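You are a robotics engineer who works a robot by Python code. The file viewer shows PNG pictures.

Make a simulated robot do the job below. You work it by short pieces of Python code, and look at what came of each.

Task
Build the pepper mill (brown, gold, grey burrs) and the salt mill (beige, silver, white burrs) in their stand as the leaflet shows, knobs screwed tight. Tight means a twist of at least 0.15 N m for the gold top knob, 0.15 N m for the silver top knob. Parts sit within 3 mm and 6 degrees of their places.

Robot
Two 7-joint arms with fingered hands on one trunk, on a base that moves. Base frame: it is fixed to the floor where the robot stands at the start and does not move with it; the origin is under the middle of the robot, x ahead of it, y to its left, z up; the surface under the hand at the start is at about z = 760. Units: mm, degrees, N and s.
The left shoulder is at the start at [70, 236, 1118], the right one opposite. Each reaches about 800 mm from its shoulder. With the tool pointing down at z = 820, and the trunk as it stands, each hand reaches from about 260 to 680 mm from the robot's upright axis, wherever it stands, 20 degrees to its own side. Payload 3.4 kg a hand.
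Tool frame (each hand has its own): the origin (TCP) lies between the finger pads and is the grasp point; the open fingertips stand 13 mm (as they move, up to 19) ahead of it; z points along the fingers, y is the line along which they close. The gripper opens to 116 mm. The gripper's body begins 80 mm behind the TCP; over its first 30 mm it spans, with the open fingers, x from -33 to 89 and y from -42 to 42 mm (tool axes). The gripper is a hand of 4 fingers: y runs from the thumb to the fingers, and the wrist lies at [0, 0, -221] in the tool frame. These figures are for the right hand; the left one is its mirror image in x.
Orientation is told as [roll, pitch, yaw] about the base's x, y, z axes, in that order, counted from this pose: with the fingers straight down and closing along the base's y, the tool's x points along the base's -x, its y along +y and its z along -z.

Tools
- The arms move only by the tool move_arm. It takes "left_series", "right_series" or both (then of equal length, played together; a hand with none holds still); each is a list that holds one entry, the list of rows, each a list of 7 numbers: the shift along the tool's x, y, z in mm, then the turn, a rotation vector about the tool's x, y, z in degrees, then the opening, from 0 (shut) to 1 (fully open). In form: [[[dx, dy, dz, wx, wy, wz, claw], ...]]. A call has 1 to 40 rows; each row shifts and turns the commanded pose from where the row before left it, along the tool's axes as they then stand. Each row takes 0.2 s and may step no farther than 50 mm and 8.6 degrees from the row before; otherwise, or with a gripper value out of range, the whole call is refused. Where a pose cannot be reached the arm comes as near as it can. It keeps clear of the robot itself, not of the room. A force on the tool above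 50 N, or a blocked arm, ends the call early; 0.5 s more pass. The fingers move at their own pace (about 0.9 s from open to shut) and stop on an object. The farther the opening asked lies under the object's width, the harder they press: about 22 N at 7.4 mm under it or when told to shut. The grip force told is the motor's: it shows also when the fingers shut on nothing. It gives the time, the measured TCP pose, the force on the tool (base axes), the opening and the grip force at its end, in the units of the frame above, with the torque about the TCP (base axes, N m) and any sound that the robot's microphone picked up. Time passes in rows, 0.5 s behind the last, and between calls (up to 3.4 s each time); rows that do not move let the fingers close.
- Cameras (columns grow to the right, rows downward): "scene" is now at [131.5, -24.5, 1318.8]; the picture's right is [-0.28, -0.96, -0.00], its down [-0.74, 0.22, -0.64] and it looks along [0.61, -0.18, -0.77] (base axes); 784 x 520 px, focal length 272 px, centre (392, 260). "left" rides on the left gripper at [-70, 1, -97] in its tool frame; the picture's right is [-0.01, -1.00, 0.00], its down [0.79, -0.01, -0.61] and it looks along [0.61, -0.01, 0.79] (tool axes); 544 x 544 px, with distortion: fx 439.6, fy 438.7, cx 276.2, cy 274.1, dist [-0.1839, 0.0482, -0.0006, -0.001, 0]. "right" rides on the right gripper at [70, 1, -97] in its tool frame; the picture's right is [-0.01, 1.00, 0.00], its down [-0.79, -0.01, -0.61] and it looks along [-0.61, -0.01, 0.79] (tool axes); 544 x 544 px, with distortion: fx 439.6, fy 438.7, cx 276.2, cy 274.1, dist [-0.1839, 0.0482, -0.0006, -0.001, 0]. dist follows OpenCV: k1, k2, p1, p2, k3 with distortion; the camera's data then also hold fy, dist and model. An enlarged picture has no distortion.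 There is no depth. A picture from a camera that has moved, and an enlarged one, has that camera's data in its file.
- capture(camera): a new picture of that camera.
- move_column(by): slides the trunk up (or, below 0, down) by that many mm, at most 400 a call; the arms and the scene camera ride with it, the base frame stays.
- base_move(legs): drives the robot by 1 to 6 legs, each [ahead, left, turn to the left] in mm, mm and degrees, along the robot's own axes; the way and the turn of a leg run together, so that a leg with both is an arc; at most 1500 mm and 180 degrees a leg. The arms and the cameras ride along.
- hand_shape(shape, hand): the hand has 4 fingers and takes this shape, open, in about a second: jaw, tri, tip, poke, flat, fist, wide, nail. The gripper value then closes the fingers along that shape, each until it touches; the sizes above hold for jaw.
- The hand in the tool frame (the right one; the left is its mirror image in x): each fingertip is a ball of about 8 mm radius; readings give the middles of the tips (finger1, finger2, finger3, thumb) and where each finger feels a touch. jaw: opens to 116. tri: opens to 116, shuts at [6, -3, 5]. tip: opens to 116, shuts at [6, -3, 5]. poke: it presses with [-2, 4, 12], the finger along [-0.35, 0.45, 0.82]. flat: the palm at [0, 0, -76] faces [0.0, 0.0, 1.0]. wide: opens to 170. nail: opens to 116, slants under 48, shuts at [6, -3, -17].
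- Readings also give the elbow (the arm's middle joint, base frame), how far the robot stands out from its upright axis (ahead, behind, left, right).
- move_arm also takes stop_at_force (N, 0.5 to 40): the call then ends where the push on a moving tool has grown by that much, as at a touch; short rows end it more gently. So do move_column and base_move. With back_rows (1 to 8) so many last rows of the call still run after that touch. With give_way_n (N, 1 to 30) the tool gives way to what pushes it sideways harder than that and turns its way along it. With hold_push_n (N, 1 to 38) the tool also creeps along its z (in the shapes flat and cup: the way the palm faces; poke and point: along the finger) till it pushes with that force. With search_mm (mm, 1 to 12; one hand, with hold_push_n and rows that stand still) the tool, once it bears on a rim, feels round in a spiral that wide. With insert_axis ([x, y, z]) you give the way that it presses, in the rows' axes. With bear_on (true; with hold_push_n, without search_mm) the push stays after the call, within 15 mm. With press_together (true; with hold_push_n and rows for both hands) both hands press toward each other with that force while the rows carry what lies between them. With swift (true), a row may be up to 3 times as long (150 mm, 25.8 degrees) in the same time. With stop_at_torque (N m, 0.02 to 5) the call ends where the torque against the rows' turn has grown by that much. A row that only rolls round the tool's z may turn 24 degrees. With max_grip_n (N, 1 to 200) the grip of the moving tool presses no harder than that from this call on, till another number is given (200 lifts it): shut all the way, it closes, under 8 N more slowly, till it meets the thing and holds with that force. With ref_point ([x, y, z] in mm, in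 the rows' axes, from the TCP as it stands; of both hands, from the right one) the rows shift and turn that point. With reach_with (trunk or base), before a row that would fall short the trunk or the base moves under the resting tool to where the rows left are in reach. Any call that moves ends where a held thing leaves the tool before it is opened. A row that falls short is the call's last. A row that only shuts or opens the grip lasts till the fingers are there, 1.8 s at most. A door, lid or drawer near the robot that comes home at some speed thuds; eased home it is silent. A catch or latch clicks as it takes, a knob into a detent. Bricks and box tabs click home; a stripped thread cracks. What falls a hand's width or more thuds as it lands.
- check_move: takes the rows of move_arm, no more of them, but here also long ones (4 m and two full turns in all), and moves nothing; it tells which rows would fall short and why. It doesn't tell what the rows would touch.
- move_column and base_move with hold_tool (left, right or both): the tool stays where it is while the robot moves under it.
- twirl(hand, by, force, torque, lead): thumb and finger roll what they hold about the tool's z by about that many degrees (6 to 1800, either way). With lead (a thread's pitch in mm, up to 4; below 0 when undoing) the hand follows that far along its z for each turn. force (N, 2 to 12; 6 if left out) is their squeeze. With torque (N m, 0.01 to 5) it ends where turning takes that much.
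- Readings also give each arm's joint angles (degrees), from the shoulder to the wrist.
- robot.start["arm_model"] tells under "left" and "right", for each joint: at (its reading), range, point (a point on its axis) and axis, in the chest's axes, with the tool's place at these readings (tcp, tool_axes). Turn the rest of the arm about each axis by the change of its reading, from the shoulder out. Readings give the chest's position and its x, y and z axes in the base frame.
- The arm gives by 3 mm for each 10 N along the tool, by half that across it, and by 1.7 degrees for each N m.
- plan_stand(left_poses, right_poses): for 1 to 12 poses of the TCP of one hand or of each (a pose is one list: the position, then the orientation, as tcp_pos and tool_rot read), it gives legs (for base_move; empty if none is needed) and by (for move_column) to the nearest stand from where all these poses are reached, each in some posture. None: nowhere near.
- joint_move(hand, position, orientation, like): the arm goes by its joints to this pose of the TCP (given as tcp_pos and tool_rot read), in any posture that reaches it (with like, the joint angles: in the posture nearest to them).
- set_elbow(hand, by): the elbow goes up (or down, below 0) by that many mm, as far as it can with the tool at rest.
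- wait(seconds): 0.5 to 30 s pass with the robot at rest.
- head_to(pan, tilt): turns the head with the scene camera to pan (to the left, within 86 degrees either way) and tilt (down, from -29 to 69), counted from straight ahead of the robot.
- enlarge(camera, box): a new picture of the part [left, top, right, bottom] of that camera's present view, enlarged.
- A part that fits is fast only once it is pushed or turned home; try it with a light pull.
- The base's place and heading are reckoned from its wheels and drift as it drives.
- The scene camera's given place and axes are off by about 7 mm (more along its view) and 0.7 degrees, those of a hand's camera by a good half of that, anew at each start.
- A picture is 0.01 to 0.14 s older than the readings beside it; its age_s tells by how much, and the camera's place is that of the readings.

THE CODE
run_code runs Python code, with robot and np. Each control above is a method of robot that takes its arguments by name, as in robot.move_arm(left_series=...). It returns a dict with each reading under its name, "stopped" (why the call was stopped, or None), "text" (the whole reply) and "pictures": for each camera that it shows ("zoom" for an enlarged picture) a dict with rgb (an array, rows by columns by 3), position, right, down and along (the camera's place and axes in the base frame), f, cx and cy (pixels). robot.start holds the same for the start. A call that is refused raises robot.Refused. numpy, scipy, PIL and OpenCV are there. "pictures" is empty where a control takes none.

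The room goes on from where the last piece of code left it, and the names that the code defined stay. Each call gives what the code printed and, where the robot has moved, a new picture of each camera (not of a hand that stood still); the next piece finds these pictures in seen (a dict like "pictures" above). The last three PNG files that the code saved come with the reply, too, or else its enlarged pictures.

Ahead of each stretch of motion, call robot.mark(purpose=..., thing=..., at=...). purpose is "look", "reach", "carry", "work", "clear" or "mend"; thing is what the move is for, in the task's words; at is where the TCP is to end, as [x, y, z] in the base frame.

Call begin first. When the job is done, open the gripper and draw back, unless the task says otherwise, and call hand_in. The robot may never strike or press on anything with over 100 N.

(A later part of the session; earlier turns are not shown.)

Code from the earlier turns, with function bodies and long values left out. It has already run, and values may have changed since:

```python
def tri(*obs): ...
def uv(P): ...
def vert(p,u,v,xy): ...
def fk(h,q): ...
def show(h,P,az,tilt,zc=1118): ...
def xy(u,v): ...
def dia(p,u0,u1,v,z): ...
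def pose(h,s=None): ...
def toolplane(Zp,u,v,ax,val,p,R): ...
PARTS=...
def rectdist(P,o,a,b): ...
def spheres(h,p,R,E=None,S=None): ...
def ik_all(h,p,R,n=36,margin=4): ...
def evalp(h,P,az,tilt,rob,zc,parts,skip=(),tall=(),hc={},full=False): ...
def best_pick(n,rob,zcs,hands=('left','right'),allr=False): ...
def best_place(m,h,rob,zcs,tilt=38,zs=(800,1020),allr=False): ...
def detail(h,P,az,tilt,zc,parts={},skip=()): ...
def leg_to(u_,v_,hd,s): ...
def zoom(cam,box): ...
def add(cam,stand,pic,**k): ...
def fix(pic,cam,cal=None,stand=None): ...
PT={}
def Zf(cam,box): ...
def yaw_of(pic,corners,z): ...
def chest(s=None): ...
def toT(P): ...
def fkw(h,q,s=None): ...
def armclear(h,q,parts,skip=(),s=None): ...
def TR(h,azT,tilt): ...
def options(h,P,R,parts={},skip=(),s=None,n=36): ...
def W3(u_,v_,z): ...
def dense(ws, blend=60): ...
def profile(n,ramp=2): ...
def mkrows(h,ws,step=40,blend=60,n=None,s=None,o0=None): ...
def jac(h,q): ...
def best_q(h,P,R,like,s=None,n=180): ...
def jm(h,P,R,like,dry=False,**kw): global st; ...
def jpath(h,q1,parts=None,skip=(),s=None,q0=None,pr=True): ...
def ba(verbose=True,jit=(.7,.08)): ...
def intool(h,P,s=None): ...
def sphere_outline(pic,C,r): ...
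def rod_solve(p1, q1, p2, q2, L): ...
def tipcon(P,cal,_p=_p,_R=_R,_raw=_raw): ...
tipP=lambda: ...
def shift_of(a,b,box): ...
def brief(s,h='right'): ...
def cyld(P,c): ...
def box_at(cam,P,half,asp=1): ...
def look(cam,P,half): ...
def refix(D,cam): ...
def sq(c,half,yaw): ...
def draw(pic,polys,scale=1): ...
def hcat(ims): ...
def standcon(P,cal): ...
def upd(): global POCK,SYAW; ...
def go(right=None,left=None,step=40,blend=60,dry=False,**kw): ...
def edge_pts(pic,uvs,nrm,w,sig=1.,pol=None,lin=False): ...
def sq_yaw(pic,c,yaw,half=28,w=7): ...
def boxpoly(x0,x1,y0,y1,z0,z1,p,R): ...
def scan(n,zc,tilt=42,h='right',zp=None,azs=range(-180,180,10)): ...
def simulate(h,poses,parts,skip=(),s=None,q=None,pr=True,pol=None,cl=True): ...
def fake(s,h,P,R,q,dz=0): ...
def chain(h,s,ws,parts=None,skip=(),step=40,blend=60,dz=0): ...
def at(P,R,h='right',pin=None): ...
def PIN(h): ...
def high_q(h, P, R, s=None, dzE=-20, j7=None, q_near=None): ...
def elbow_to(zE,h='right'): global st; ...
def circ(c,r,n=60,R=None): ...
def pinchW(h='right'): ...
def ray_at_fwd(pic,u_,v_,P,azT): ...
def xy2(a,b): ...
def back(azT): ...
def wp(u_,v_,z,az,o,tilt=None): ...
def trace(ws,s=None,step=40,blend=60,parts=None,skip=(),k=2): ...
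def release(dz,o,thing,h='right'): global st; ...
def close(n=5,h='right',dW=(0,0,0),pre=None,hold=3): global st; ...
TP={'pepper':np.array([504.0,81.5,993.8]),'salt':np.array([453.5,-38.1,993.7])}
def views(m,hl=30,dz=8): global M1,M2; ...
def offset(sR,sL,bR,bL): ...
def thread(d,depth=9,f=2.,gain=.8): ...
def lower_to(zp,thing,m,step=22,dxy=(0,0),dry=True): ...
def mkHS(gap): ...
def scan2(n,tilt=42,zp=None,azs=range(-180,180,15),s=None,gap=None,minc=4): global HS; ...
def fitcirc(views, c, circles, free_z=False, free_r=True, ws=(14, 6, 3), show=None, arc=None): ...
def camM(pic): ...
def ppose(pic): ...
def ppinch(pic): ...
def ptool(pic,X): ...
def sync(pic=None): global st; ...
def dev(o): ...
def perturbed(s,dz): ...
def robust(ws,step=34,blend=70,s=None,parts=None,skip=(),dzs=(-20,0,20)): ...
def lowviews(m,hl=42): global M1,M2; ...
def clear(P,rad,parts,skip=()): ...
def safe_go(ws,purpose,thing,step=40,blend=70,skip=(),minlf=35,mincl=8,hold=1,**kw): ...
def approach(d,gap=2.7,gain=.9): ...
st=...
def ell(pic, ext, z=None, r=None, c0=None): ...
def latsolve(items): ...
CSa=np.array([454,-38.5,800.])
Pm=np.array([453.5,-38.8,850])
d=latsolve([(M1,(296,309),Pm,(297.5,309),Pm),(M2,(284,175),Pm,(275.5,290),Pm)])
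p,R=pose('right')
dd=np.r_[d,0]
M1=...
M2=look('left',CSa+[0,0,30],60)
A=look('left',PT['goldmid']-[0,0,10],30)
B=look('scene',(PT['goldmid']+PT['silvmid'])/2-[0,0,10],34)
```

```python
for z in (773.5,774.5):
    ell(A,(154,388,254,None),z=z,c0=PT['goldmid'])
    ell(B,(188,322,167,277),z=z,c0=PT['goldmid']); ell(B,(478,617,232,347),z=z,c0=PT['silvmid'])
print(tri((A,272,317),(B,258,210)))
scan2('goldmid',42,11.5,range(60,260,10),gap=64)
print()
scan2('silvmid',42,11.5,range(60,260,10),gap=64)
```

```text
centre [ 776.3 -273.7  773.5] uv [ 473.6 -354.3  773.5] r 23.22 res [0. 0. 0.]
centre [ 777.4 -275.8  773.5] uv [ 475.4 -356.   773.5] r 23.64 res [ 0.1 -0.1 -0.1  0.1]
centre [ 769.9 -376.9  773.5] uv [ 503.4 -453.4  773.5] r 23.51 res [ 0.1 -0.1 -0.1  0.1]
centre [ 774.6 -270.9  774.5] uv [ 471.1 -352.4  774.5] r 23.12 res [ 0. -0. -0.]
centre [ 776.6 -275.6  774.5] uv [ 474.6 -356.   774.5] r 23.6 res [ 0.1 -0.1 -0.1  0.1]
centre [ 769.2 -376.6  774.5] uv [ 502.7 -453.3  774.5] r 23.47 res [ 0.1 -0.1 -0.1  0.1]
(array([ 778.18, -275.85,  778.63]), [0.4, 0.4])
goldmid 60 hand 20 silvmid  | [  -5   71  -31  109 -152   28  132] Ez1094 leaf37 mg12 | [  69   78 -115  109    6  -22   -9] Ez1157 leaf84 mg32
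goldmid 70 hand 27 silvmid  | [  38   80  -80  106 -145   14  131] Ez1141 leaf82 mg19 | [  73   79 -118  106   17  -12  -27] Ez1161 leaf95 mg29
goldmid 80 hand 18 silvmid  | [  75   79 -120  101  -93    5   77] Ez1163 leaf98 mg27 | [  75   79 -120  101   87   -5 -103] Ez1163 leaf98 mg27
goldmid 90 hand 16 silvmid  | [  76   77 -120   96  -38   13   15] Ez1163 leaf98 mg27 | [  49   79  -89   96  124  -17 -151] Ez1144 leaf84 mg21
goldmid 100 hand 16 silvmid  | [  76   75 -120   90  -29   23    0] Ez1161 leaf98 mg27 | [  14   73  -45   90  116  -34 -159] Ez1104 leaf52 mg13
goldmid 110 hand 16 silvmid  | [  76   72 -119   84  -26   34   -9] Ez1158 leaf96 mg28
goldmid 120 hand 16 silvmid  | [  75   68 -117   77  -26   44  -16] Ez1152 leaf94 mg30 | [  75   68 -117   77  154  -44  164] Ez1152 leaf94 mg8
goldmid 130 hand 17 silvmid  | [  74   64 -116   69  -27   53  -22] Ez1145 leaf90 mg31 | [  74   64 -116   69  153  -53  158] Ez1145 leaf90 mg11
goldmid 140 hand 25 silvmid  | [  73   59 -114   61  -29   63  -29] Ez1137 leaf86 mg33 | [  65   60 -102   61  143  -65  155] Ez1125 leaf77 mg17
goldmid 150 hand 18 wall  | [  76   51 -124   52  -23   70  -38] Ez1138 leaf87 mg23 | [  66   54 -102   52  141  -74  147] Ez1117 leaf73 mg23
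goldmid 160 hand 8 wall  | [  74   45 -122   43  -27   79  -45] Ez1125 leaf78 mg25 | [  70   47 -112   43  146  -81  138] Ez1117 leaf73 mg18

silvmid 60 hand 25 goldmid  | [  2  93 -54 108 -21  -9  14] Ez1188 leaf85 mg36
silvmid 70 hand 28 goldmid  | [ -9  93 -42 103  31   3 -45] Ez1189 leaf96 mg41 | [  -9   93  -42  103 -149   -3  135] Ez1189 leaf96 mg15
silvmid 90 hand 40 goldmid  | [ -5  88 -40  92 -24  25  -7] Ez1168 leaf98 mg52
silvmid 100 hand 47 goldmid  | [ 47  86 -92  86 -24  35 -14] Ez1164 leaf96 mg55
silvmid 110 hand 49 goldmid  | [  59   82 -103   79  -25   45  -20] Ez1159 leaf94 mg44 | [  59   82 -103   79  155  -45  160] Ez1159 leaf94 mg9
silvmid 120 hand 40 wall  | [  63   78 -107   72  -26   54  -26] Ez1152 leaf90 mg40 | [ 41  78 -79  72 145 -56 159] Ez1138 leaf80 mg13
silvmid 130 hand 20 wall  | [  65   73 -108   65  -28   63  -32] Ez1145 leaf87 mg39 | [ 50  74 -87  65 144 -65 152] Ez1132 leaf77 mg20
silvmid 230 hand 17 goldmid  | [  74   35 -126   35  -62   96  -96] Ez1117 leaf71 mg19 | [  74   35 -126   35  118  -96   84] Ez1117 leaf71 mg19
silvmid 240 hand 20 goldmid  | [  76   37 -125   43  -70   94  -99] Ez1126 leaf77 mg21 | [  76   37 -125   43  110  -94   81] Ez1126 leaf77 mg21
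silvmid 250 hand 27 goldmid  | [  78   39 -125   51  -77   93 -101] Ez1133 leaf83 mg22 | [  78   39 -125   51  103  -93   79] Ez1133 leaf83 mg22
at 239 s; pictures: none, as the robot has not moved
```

```python
P0=pinchW(); Pb=P0+back(188)*55+[0,0,35]; ub,vb,_=uv(Pb)
G=np.array([777.3,-275.7,771.5]); ug,vg,_=uv(G)
ws=[wp(ub,vb,Pb[2],188,.58),wp(310,-300,905,162,.58),wp(465,-358,850,134,.58),wp(ug,vg,788,132,.58)]
trace(ws,skip=('saltshaft',))
safe_go(ws,'reach','gold middle ring',skip=('saltshaft',),mincl=6); brief(st)
Z=Zf('right',[130,30,430,330]); sync(Z); print(pinchW(), uv(pinchW()))
```

```text
[  78.   31. -105.  105.  -62.   59.    9.] [ 380. -474. 1139.] 6 saltbody 66
    [  81.   38. -102.  103.  -58.   65.    5.] [ 393. -502. 1154.] 42 saltbody 89
    [  82.   52. -101.  106.  -56.   66.    3.] [ 405. -567. 1165.] 79 beigeUp 98
    [  82.   64. -101.  104.  -54.   66.    1.] [ 403. -622. 1172.] 72 beigeUp 91
    [  80.   71. -101.   98.  -51.   65.   -3.] [ 396. -656. 1173.] 100 silvtop 104
    [  77.   74. -101.   88.  -46.   63.   -7.] [ 391. -670. 1169.] 74 wall 102
    [  71.   70. -102.   76.  -40.   59.  -14.] [ 393. -656. 1152.] 29 goldmid 93
    [  67.   66. -102.   70.  -37.   58.  -17.] [ 394. -643. 1139.] 8 goldmid 85
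right 15 rows; min clear 6 saltbody row 0 leaflet 66 maxerr 0.3 end q [  67.   66. -102.   70.  -37.   58.  -17.] elbow [ 394. -643. 1139.] min mg 38
right tcp [ 771.3 -265.3  802.5] err [-1.31 -0.31 -1.81] [-0.05  0.14 -0.07] gap 66.9 grip 0.0 F [0.3, 0.2, 0.3] 
   q [68.6, 67.0, -103.7, 72.4, -37.0, 57.1, -16.5] elbow [603.9, -524.1, 1139.4] tips [[19.3, 41.1, 5.8], [-18.9, 40.4, 5.2], [-19.4, -41.2, 5.1], [19.1, -41.8, 4.8]]
stopped None ["right joints allow a turn about the tool's z of: [200.0, -160.0]"] chest [207.1, -195.3, 1193.3]
243.4 [771.3, -265.3, 802.5] [0.2, -42.0, 111.5] gap 66.9 grip 0.0 touch None F [0.3, 0.2, 0.3] None T [0.02, 0.03, 0.01] stopped None []
[ 775.95 -276.51  786.84] [ 474.31 -357.14  786.84]
at 243 s; pictures: scene, right, 495_zoom.png
```

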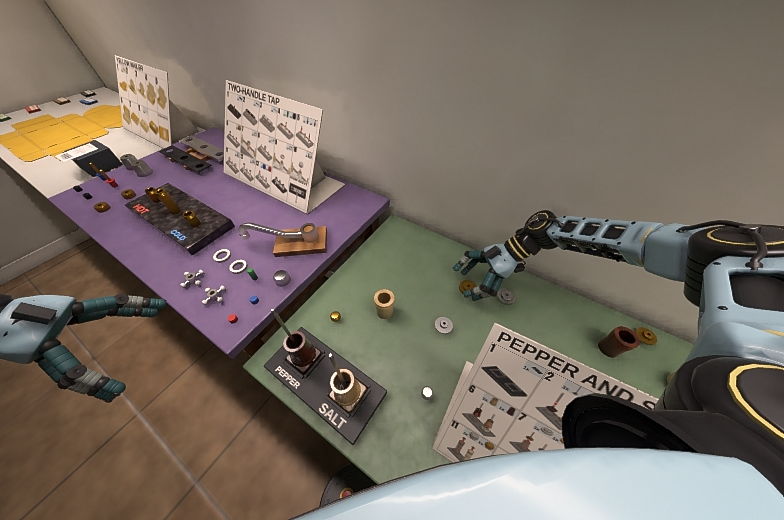

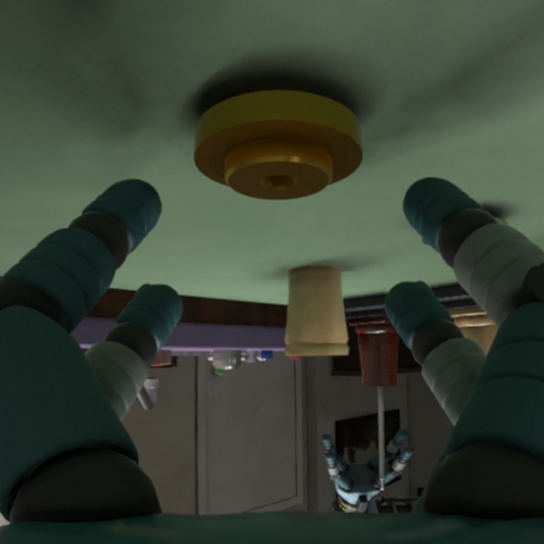

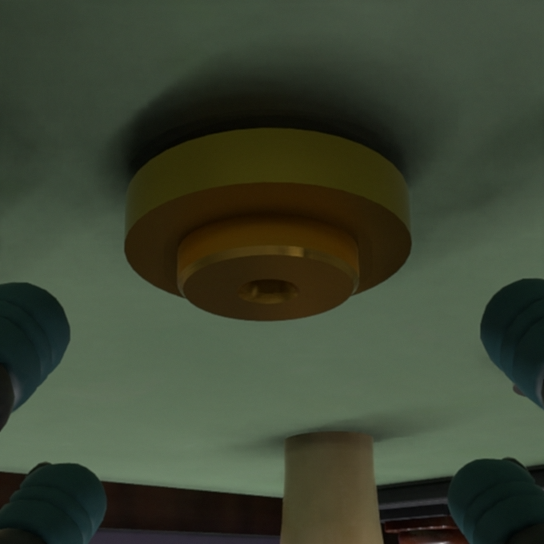

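```python
X,res=tri((Z,268.5,291),(B,258,210)); print(X,res)
for z in (773,774,775):
    c,r_=ell(Z,(124,412,182,None),z=z,c0=G)
c,_=ell(Z,(124,412,182,None),r=23.5,c0=np.r_[G[:2],774])
print('rim bottom',vert(Z,268,128,c[:2]+back(132)[:2]*23.5))
```

```text
[ 777.25 -275.77  779.74] [0.5, 0.5]
centre [ 776.3 -274.7  773. ] uv [ 474.  -355.3  773. ] r 23.5 res [ 0. -0. -0.]
centre [ 777.1 -276.7  774. ] uv [ 475.5 -356.9  774. ] r 23.05 res [0. 0. 0.]
centre [ 778.  -278.7  775. ] uv [ 476.9 -358.5  775. ] r 22.61 res [0. 0. 0.]
centre [ 776.3 -274.7  773. ] uv [ 474.  -355.3  773. ] r 23.5 res [-0.  0. -0.]
rim bottom [ 784.82 -296.57  764.97]
at 243 s; pictures: none, as the robot has not moved
```

```python
C=np.array([777.0,-275.7,771.0]); R=TR('right',132,42)
robot.mark(purpose='reach',thing='gold middle ring',at=list(map(float,at(C,R))))
go(right=[(at(C+[0,0,4],R),R,.54),(at(C,R),R,.5)],step=6,blend=2,stop_at_force=2.5); brief(st)
Z=Zf('right',[130,60,430,360]); sync(Z); print(pinchW()-C)
```

```text
right tcp [ 773.9 -263.1  785.9] err [ 1.59  1.89 -1.41] [ 0.06 -0.14  0.07] gap 57.7 grip 0.0 F [0.9, 0.1, 0.3] 
   q [66.2, 64.8, -103.1, 69.4, -35.6, 56.4, -19.1] elbow [606.4, -513.7, 1129.4] tips [[18.4, 36.6, 5.5], [-19.0, 36.4, 4.8], [-18.9, -35.8, 5.2], [18.5, -37.6, 4.7]]
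stopped None ["right joints allow a turn about the tool's z of: [200.0, -160.0]"] chest [207.1, -195.3, 1193.3]
244.8 [773.9, -263.1, 785.9] [-0.2, -42.0, 111.9] gap 57.7 grip 0.0 touch None F [0.9, 0.1, 0.3] None T [-0.03, -0.03, 0.0] stopped None []
[-0.28  1.54 -0.69]
at 245 s; pictures: scene, right, 498_zoom.png
```

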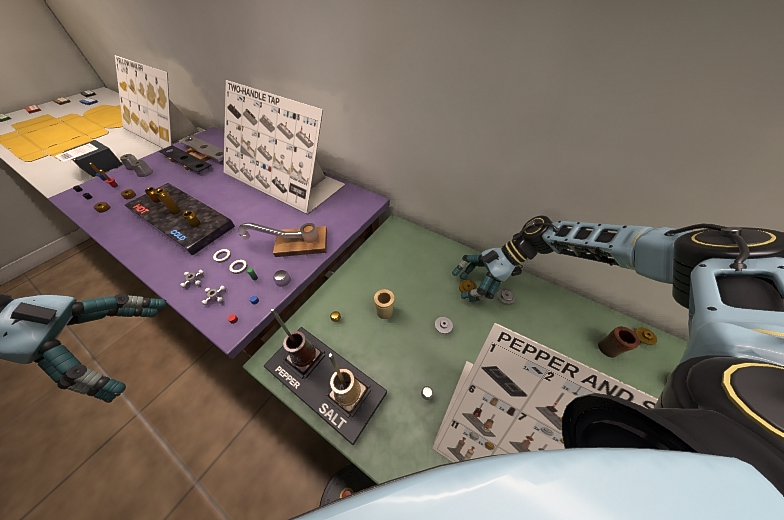

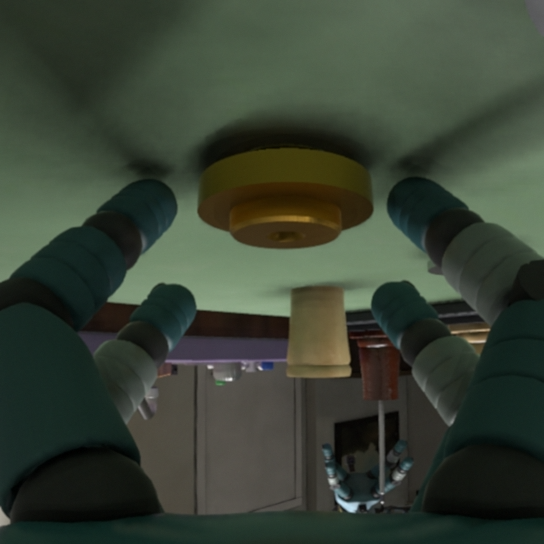

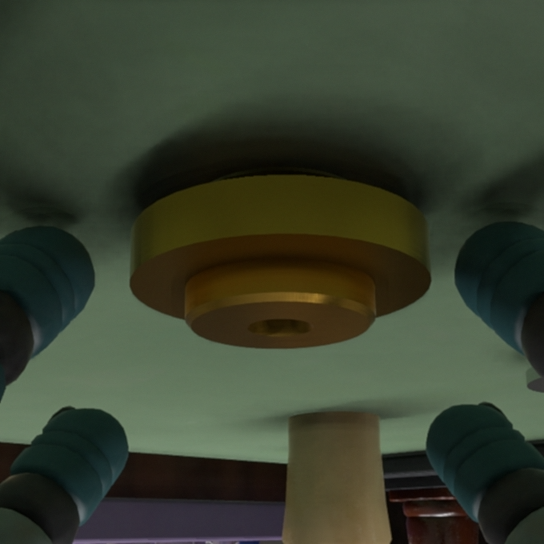

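```python
c,_=ell(Z,(130,431,234,None),r=23.3,c0=np.r_[G[:2],774])
X,res=tri((Z,280,326),(B,258,210)); print(X,res)
off=(c[:2]+X[:2])/2-pinchW()[:2]; print('off',off,'rim top above pinch',c[2]-pinchW()[2])
if np.linalg.norm(off)<3:
    close(6,dW=(off[0]*.8,off[1]*.8,0),hold=7)
    Z=Zf('right',[130,60,430,360])
```

```text
centre [ 776.1 -274.4  772.6] uv [ 473.7 -355.1  772.6] r 23.3 res [-0. -0.  0.]
[ 777.46 -275.94  779.13] [0.7, 0.7]
off [ 0.07 -1.01] rim top above pinch 2.272571251680006
247.4 [773.5, -264.8, 785.9] [-0.1, -42.1, 111.8] gap 27.2 grip 2.6 touch [[20.2, 26.7, 7.6], None, None, [18.5, -22.1, 4.5]] F [-0.9, 0.2, 0.5] [0.3, -0.26, 1.42] T [-0.04, 0.04, 0.0] stopped None []
[[19.4, 30.4, 5.1], [-18.7, 5.6, 5.3], [-18.2, -6.5, 5.3], [19.4, -28.5, 4.7]]
at 247 s; pictures: scene, right, 501_zoom.png
```

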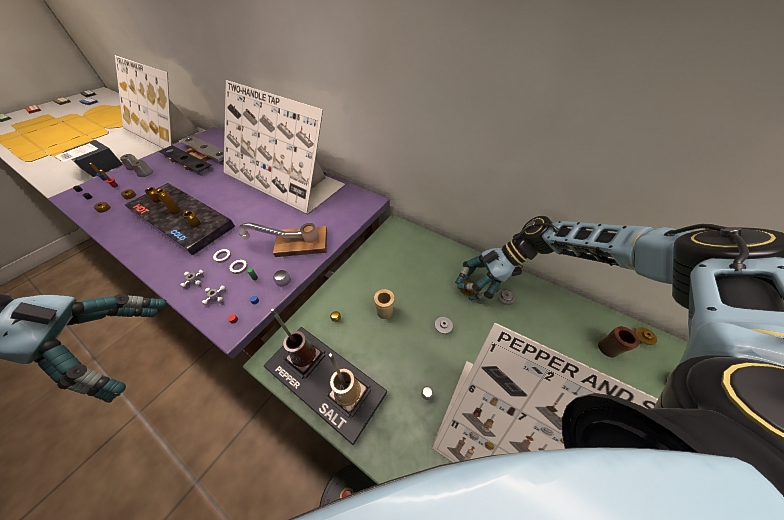

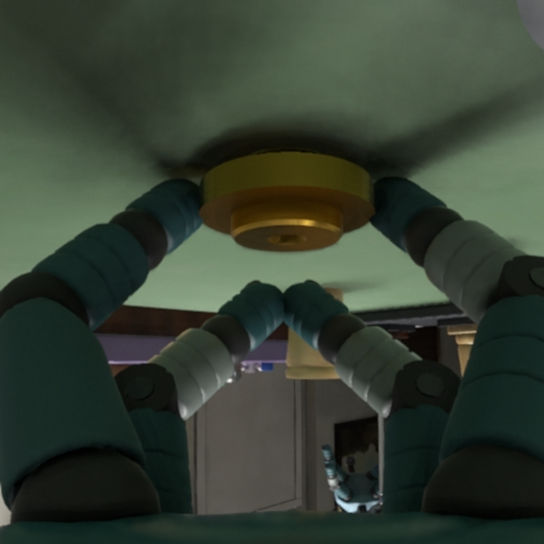

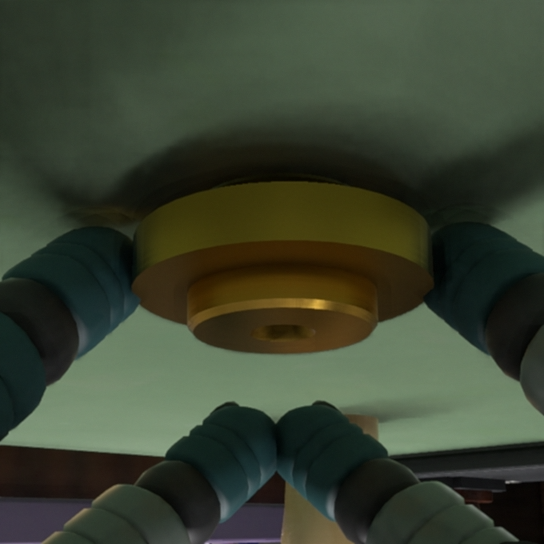

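```python
close(6,dW=(0,0,0.7),hold=3); print(pinchW())
Z=Zf('right',[130,60,430,360])
```

```text
248.4 [774.1, -263.3, 786.5] [-0.3, -42.0, 111.9] gap 27.4 grip 3.2 touch [[19.1, 23.2, 3.9], None, None, [17.6, -21.6, 5.2]] F [1.2, 0.2, -0.2] [-0.01, -0.1, 0.16] T [0.0, 0.03, -0.01] stopped None []
[[19.4, 30.4, 5.1], [-19.1, 5.6, 4.2], [-18.8, -7.2, 3.5], [19.4, -28.5, 4.7]]
[ 778.85 -273.99  770.19]
at 248 s; pictures: scene, 504_zoom.png
```

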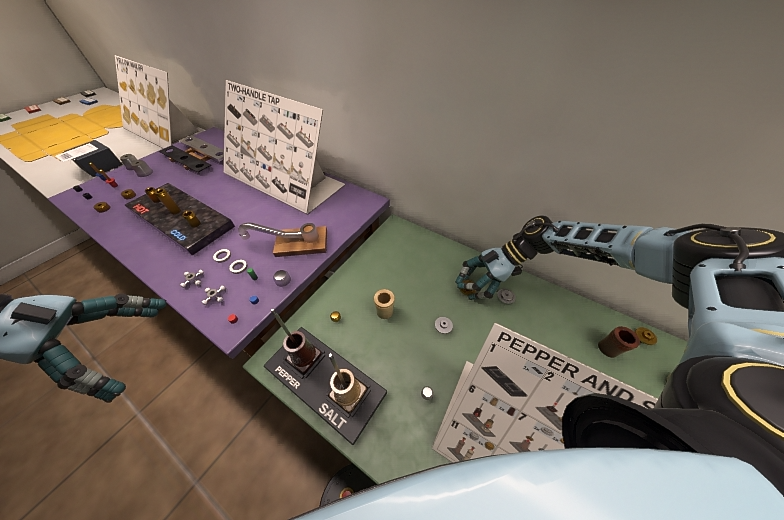

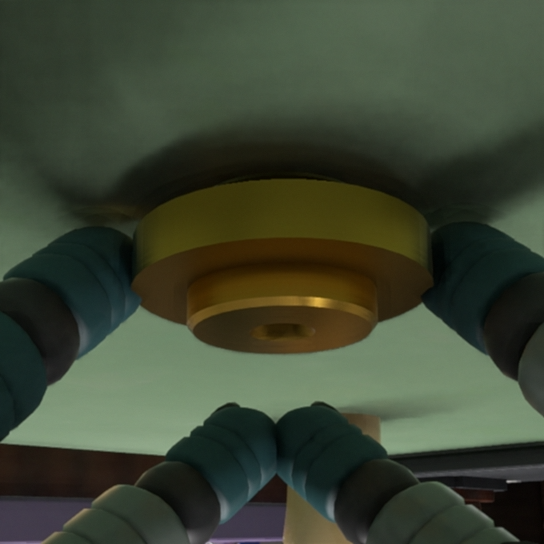

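```python
robot.mark(purpose='carry',thing='gold middle ring',at=list(map(float,pose('right')[0]+[0,0,25])))
p,R=pose('right')
rows=[list(map(float,R.T@np.array([0,0,dz])))+[0,0,0,0.0] for dz in (2,5,8,10)]
st=robot.move_arm(right_series=[rows],max_grip_n=7); brief(st)
Z=Zf('right',[130,60,430,360]); sync(Z)
```

```text
249.7 [773.8, -263.8, 811.4] [-0.5, -42.0, 111.9] gap 27.4 grip 3.7 touch [[18.6, 24.2, 4.5], None, None, [18.0, -21.9, 4.2]] F [-0.5, 0.2, -1.3] None T [0.02, 0.03, -0.02] stopped None []
at 250 s; pictures: scene, right, 507_zoom.png
```

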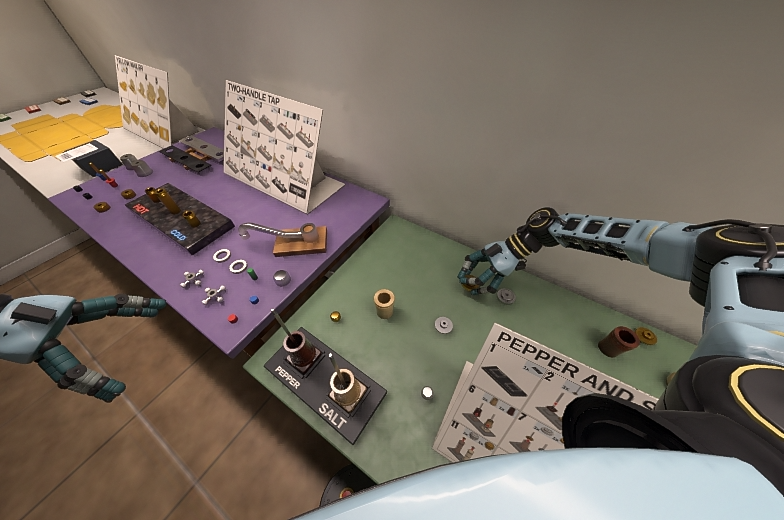

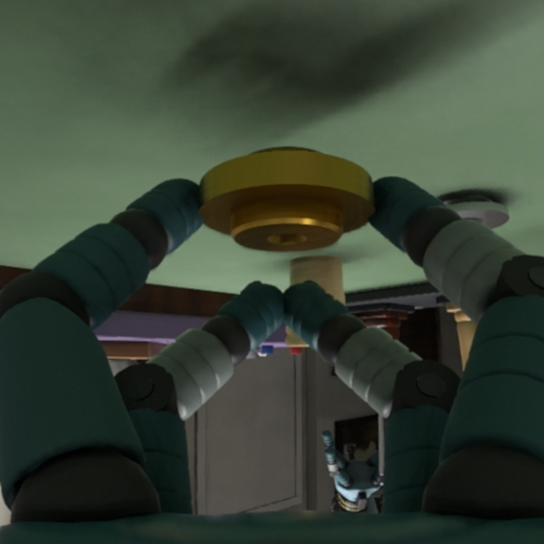

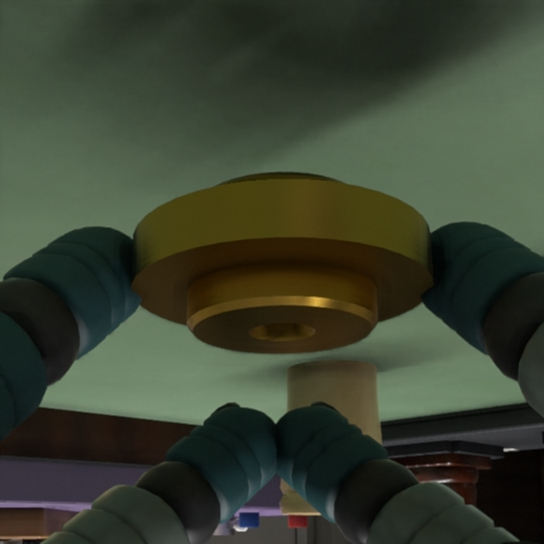

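```python
PARTS.pop('goldmid',None)
P0=pinchW(); u0,v0,_=uv(P0); ut,vt,_=uv(TP['pepper'])
ws=[wp(u0-15,v0+10,870,134,0,42),wp(330,-250,975,152,0,42),wp(180,-140,1022,168,0,42),wp(ut,vt,1015,170,0,42)]
safe_go(ws,'carry','gold middle ring',step=32,blend=70); brief(st)
M1=Zf('right',[165,40,405,280]); sync(M1); M2=look('left',TP['pepper']+[0,0,12],42); print(pinchW(),TP['pepper'])
```

```text
right 20 rows; min clear 32 pepshaft row 19 leaflet 87 maxerr 0.1 end q [ 95.  19. -95.  89. -50.  62.  29.] elbow [ 356. -419. 1213.] min mg 42
right tcp [ 495.4   85.4 1032.6] err [0.39 0.05 1.29] [ 0.14 -0.2   0.1 ] gap 26.7 grip 3.2 F [-0.2, -0.6, 0.0] 
   q [95.7, 18.9, -95.6, 90.3, -49.3, 61.3, 29.5] elbow [645.1, -295.8, 1214.8] tips [[18.8, 28.3, 5.5], [-19.1, 5.6, 4.2], [-18.8, -7.2, 3.5], [19.1, -28.4, 4.5]]
stopped None ["right joints allow a turn about the tool's z of: [190.0, -210.0]"] chest [207.9, -193.8, 1190.1]
254.9 [495.4, 85.4, 1032.6] [-0.3, -41.9, 150.0] gap 26.7 grip 3.2 touch [[18.6, 23.1, 3.9], None, None, [18.2, -21.4, 5.5]] F [-0.2, -0.6, 0.0] None T [-0.01, 0.01, 0.02] stopped None []
[ 504.18   80.34 1016.14] [505.3  79.8 993.3]
at 255 s; pictures: scene, right, 511_zoom.png, 513_zoom.png
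```

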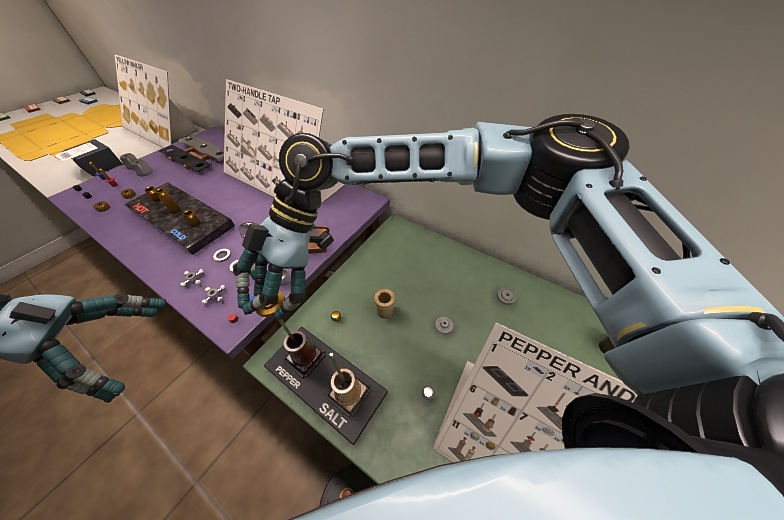

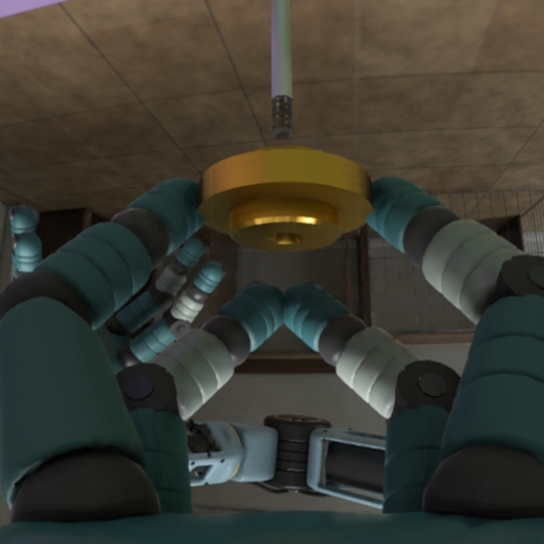

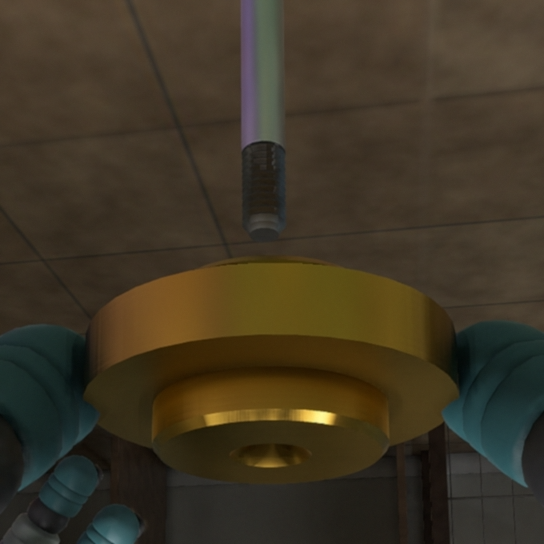

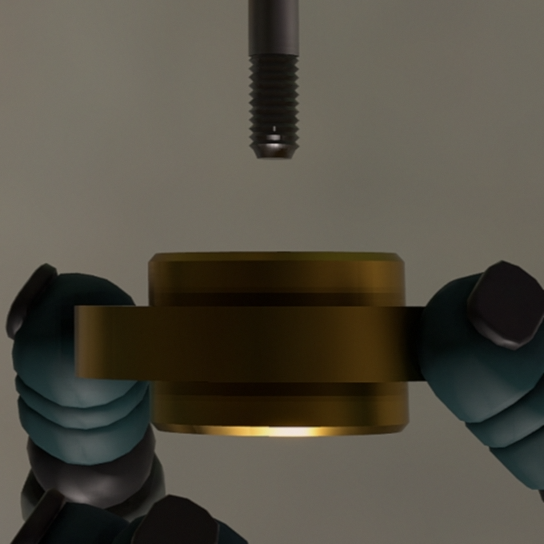

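```python
Pm=TP['pepper']
d2=latsolve([(M1,(264.5,234),Pm,(270.5,325),Pm),(M2,(274,158),Pm,(276,252),Pm)]); print(d2)
approach(np.r_[d2,-10.7])
M1=Zf('right',[165,40,405,280]); sync(M1); M2=look('left',TP['pepper']+[0,0,12],42); print(pinchW())
```

```text
n [-0.5  -0.87] e -0.66
n [0.91 0.41] e -0.18
[-0.72  1.17]
right tcp [ 494.6   86.2 1023.1] err [ 1.39 -0.75 -1.33] [ 0.04 -0.01 -0.13] gap 26.7 grip 2.9 F [0.2, 0.2, -1.0] 
   q [94.9, 18.7, -96.1, 90.2, -49.7, 60.6, 29.2] elbow [643.5, -294.3, 1209.5] tips [[18.8, 28.3, 5.5], [-19.1, 5.6, 4.2], [-18.8, -7.2, 3.5], [19.1, -28.4, 4.5]]
stopped None ["right joints allow a turn about the tool's z of: [190.0, -210.0]"] chest [207.9, -193.8, 1190.1]
[ 503.79   81.49 1007.16]
at 256 s; pictures: scene, right, 516_zoom.png, 518_zoom.png
```

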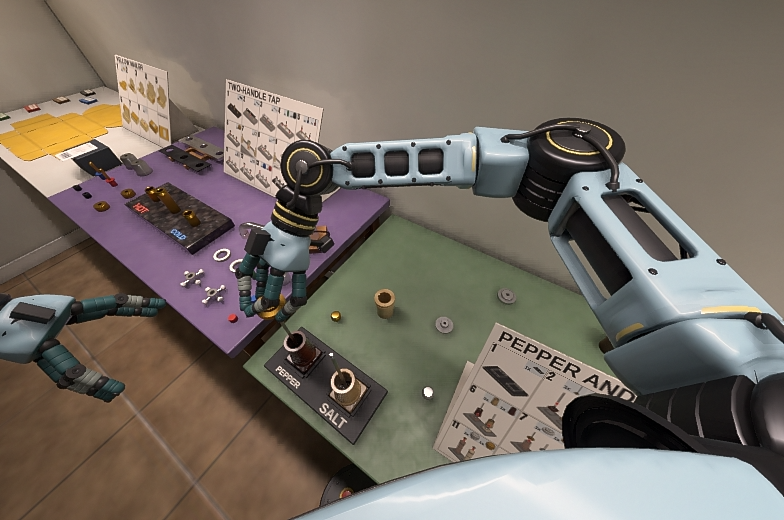

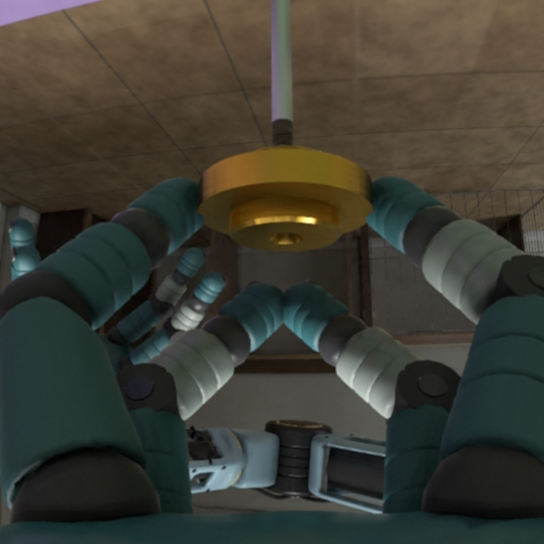

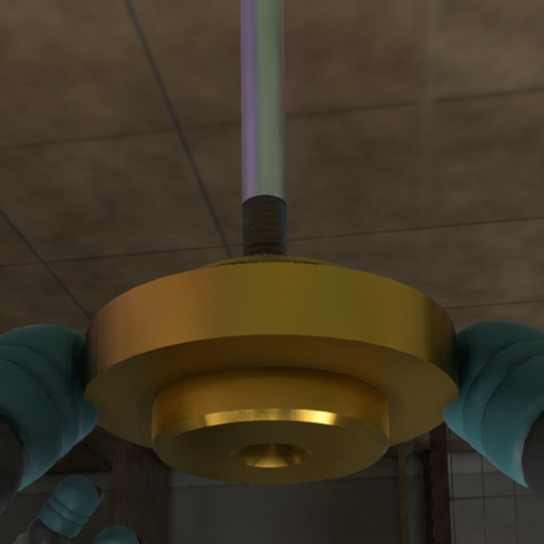

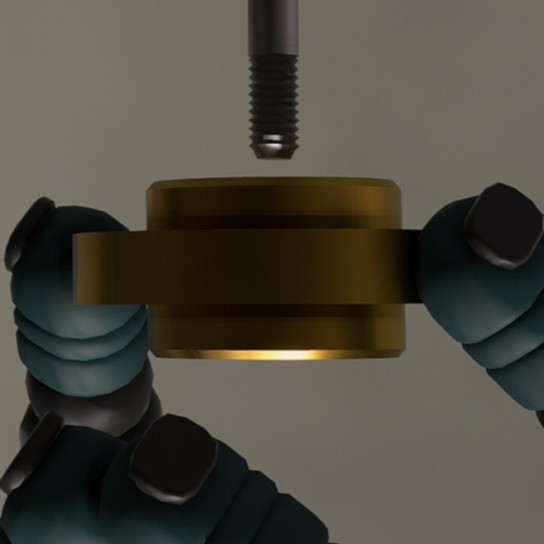

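```python
d2=latsolve([(M1,(265.3,255),Pm,(270.5,325),Pm),(M2,(274,158),Pm,(273.5,181),Pm)]); print(d2)
thread(np.r_[d2,-2.4],depth=22,f=1.8)
M1=Zf('right',[165,40,405,280]); sync(M1); M2=look('left',TP['pepper']+[0,0,-5],42); print(pinchW())
```

```text
n [-0.49 -0.87] e -0.56
n [0.91 0.41] e 0.07
[-0.28  0.8 ]
right tcp [495.6  86.5 999. ] err [ 2.3  -1.23 -0.07] [ 0.04 -0.15  0.1 ] gap 26.7 grip 3.3 F [-0.3, -0.7, -0.8] 
   q [92.4, 18.3, -97.5, 89.7, -51.2, 58.8, 27.7] elbow [643.9, -290.6, 1198.5] tips [[18.8, 28.3, 5.5], [-19.1, 5.6, 4.2], [-18.8, -7.2, 3.5], [19.1, -28.4, 4.5]]
stopped None ["right joints allow a turn about the tool's z of: [190.0, -210.0]"] chest [207.9, -193.9, 1190.1]
258.4 [495.6, 86.5, 999.0] [0.0, -41.9, 149.7] gap 26.7 grip 3.3 touch [[18.4, 23.8, 4.3], None, None, [18.7, -22.1, 5.7]] F [-0.3, -0.7, -0.8] None T [0.03, 0.01, 0.0] stopped None []
[504.94  81.48 983.38]
at 258 s; pictures: scene, right, 521_zoom.png, 523_zoom.png
```

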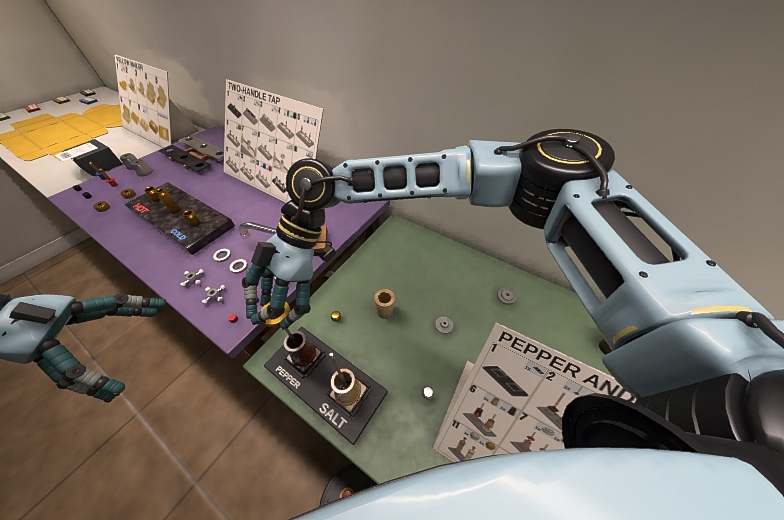

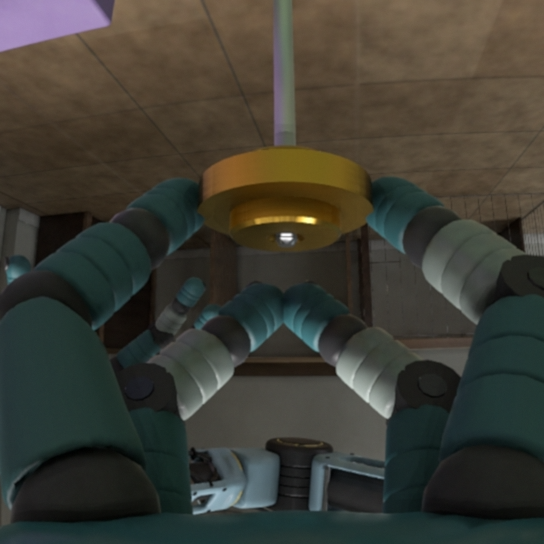

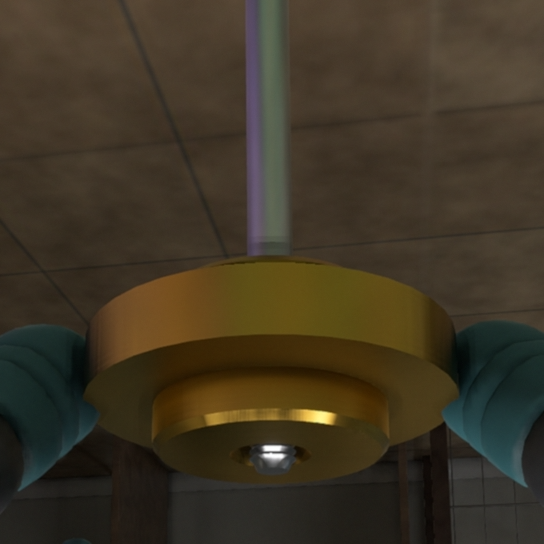

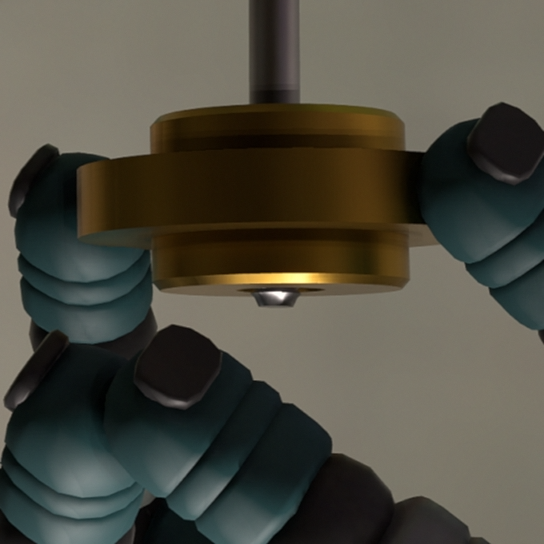

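```python
lower_to(883,'gold middle ring','pepper',dxy=(-0.5,-0.3))
M1=Zf('right',[165,40,405,280]); sync(M1); M2=look('left',np.r_[TP['pepper'][:2],870],46); print(pinchW())
```

```text
right 8 rows; min clear 14 pepbody row 7 leaflet 83 maxerr 0.2 end q [  82.   16. -103.   84.  -55.   53.   20.] elbow [ 346. -409. 1148.] min mg 39
right tcp [493.7  87.4 898.7] err [-0.46  0.63 -0.61] [ 0.12 -0.15 -0.06] gap 26.7 grip 3.7 F [0.2, 0.3, -0.6] 
   q [81.8, 15.7, -102.3, 84.0, -56.2, 52.8, 20.4] elbow [634.9, -281.7, 1146.1] tips [[18.8, 28.3, 5.5], [-19.1, 5.6, 4.2], [-18.8, -7.2, 3.5], [19.1, -28.4, 4.5]]
stopped None ["right joints allow a turn about the tool's z of: [190.0, -200.0]"] chest [207.9, -193.8, 1190.1]
260.5 [493.7, 87.4, 898.7] [0.0, -41.9, 149.7] gap 26.7 grip 3.7 touch [[19.4, 23.3, 4.1], None, None, [18.1, -22.5, 5.5]] F [0.2, 0.3, -0.6] None T [0.0, -0.02, 0.02] stopped None []
[503.34  82.55 882.67]
at 260 s; pictures: scene, right, 526_zoom.png, 528_zoom.png
```

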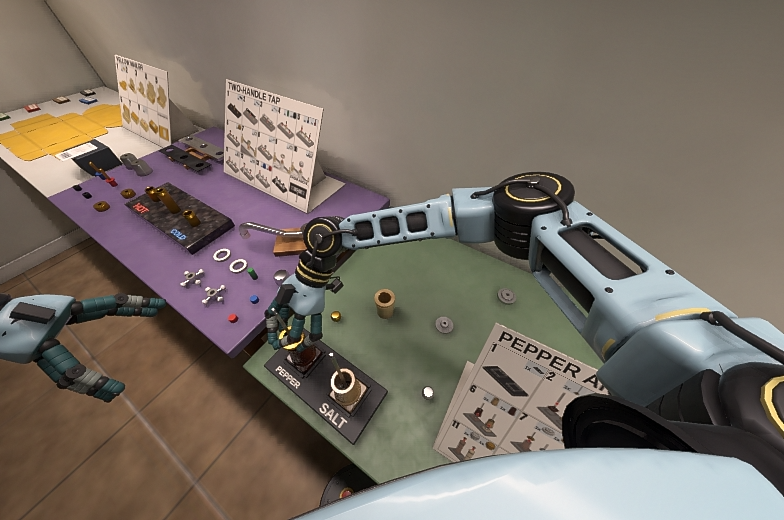

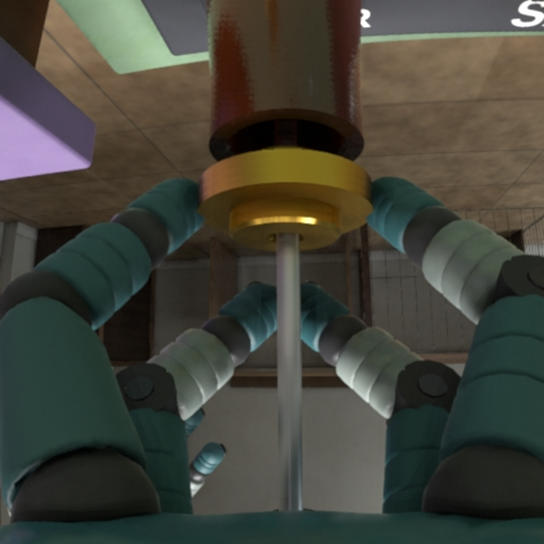

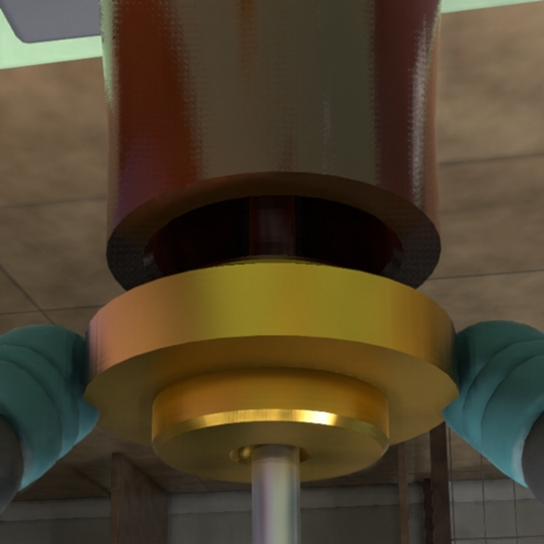

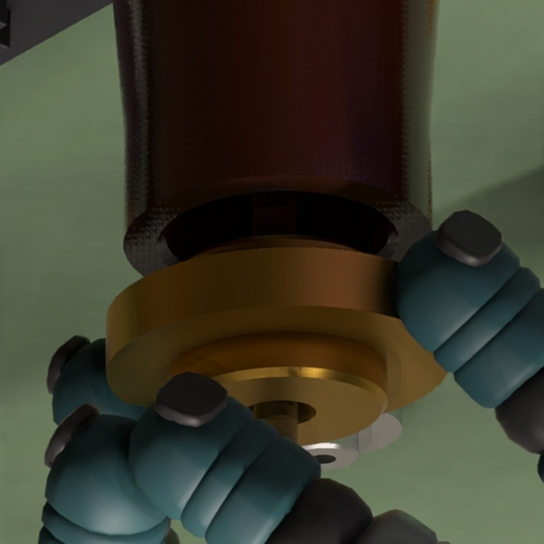

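```python
p,R=pose('right'); dd=np.array([0.2,-0.6,0])
robot.mark(purpose='carry',thing='gold middle ring',at=list(map(float,p+dd+[0,0,-11])))
go(right=[(p+dd+[0,0,-2],R,0),(p+dd+[0,0,-11.3],R,0)],step=4,blend=0.5,stop_at_force=2.0); brief(st)
M1=Zf('right',[165,40,405,280]); sync(M1); M2=look('left',np.r_[TP['pepper'][:2],870],46); print(pinchW())
```

```text
right tcp [495.3  87.4 887.8] err [ 2.04 -0.12  0.11] [ 0.05 -0.16 -0.05] gap 26.7 grip 3.1 F [-1.7, 0.1, 0.3] 
   q [80.6, 15.5, -102.8, 83.3, -56.6, 52.2, 19.3] elbow [634.7, -281.7, 1139.5] tips [[18.8, 28.3, 5.5], [-19.1, 5.6, 4.2], [-18.8, -7.2, 3.5], [19.1, -28.4, 4.5]]
stopped None ["right joints allow a turn about the tool's z of: [190.0, -190.0]"] chest [207.9, -193.8, 1190.1]
261.9 [495.3, 87.4, 887.8] [0.0, -41.9, 149.7] gap 26.7 grip 3.1 touch [[19.0, 22.7, 4.6], None, None, [17.5, -21.5, 5.1]] F [-1.7, 0.1, 0.3] None T [0.04, -0.04, -0.03] stopped None []
[504.33  81.7  871.26]
at 262 s; pictures: scene, right, 531_zoom.png, 533_zoom.png
```

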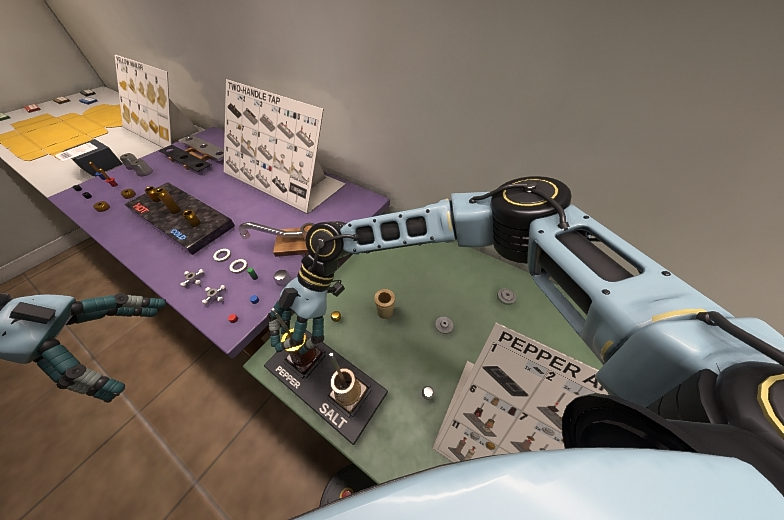

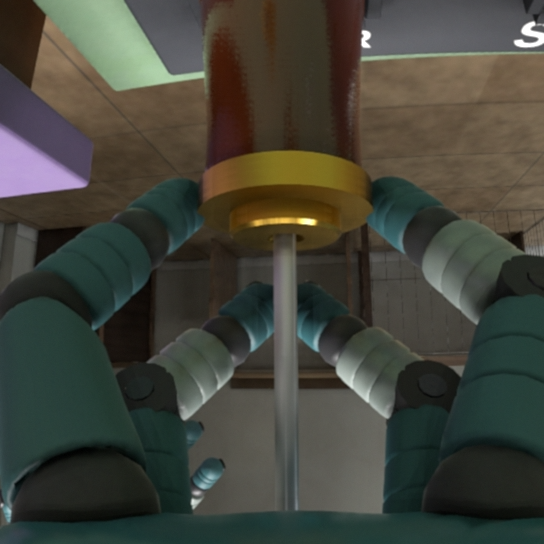

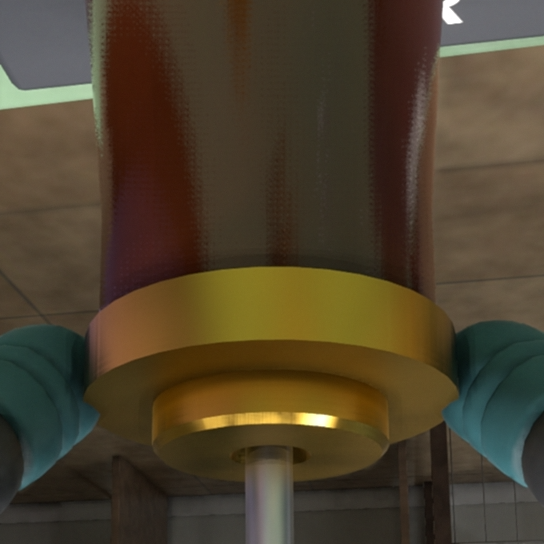

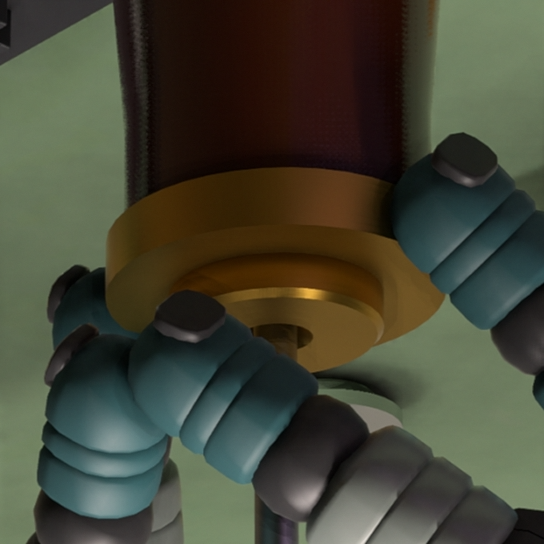

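```python
release(0,.58,'gold middle ring')
PARTS['pepbody']=(95,-116,24,120)
P0=pinchW(); Pb=P0+back(170)*55+[0,0,35]; ub,vb,_=uv(Pb)
G=np.array([769.6,-376.8,771.5]); ug,vg,_=uv(G)
ws=[wp(ub,vb,Pb[2],170,.58),wp(320,-250,930,145,.58),wp(485,-440,860,114,.58),wp(ug,vg,788,112,.58)]
trace(ws,skip=('pepshaft',)); r=chain('right',st,ws,skip=('pepshaft',))
```

```text
263.2 [495.3, 87.2, 887.8] [0.0, -41.9, 149.7] gap 66.5 grip 0.1 touch None F [-1.4, 0.2, 1.0] [0.15, 0.17, 0.06] T [0.01, -0.01, -0.01] stopped None []
    [  81.   17. -102.   83.  -56.   54.   18.] [ 348. -413. 1143.] 6 pepbody 80
    [  84.   25. -100.   87.  -54.   58.   16.] [ 372. -445. 1158.] 47 pepbody 93
    [  86.   42. -101.   97.  -54.   56.   19.] [ 402. -517. 1170.] 88 saltshaft 100
    [  88.   57. -102.  104.  -54.   56.   19.] [ 409. -589. 1178.] 90 beigeUp 104
    [  87.   71. -103.  107.  -54.   56.   17.] [ 399. -654. 1179.] 101 beigeUp 104
    [  85.   82. -104.  106.  -53.   54.   12.] [ 378. -706. 1179.] 104 leaflet 104
    [  82.   90. -106.  102.  -49.   53.    6.] [ 358. -739. 1180.] 95 wall 103
    [  79.   92. -110.   93.  -41.   51.   -4.] [ 352. -748. 1179.] 58 silvmid 102
    [  75.   86. -114.   83.  -29.   48.  -16.] [ 366. -726. 1168.] 13 silvmid 96
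right 18 rows; min clear 6 pepbody row 0 leaflet 80 maxerr 0.2 end q [  74.   85. -115.   82.  -27.   47.  -18.] elbow [ 369. -722. 1166.] min mg 32
at 263 s; pictures: scene, right
```

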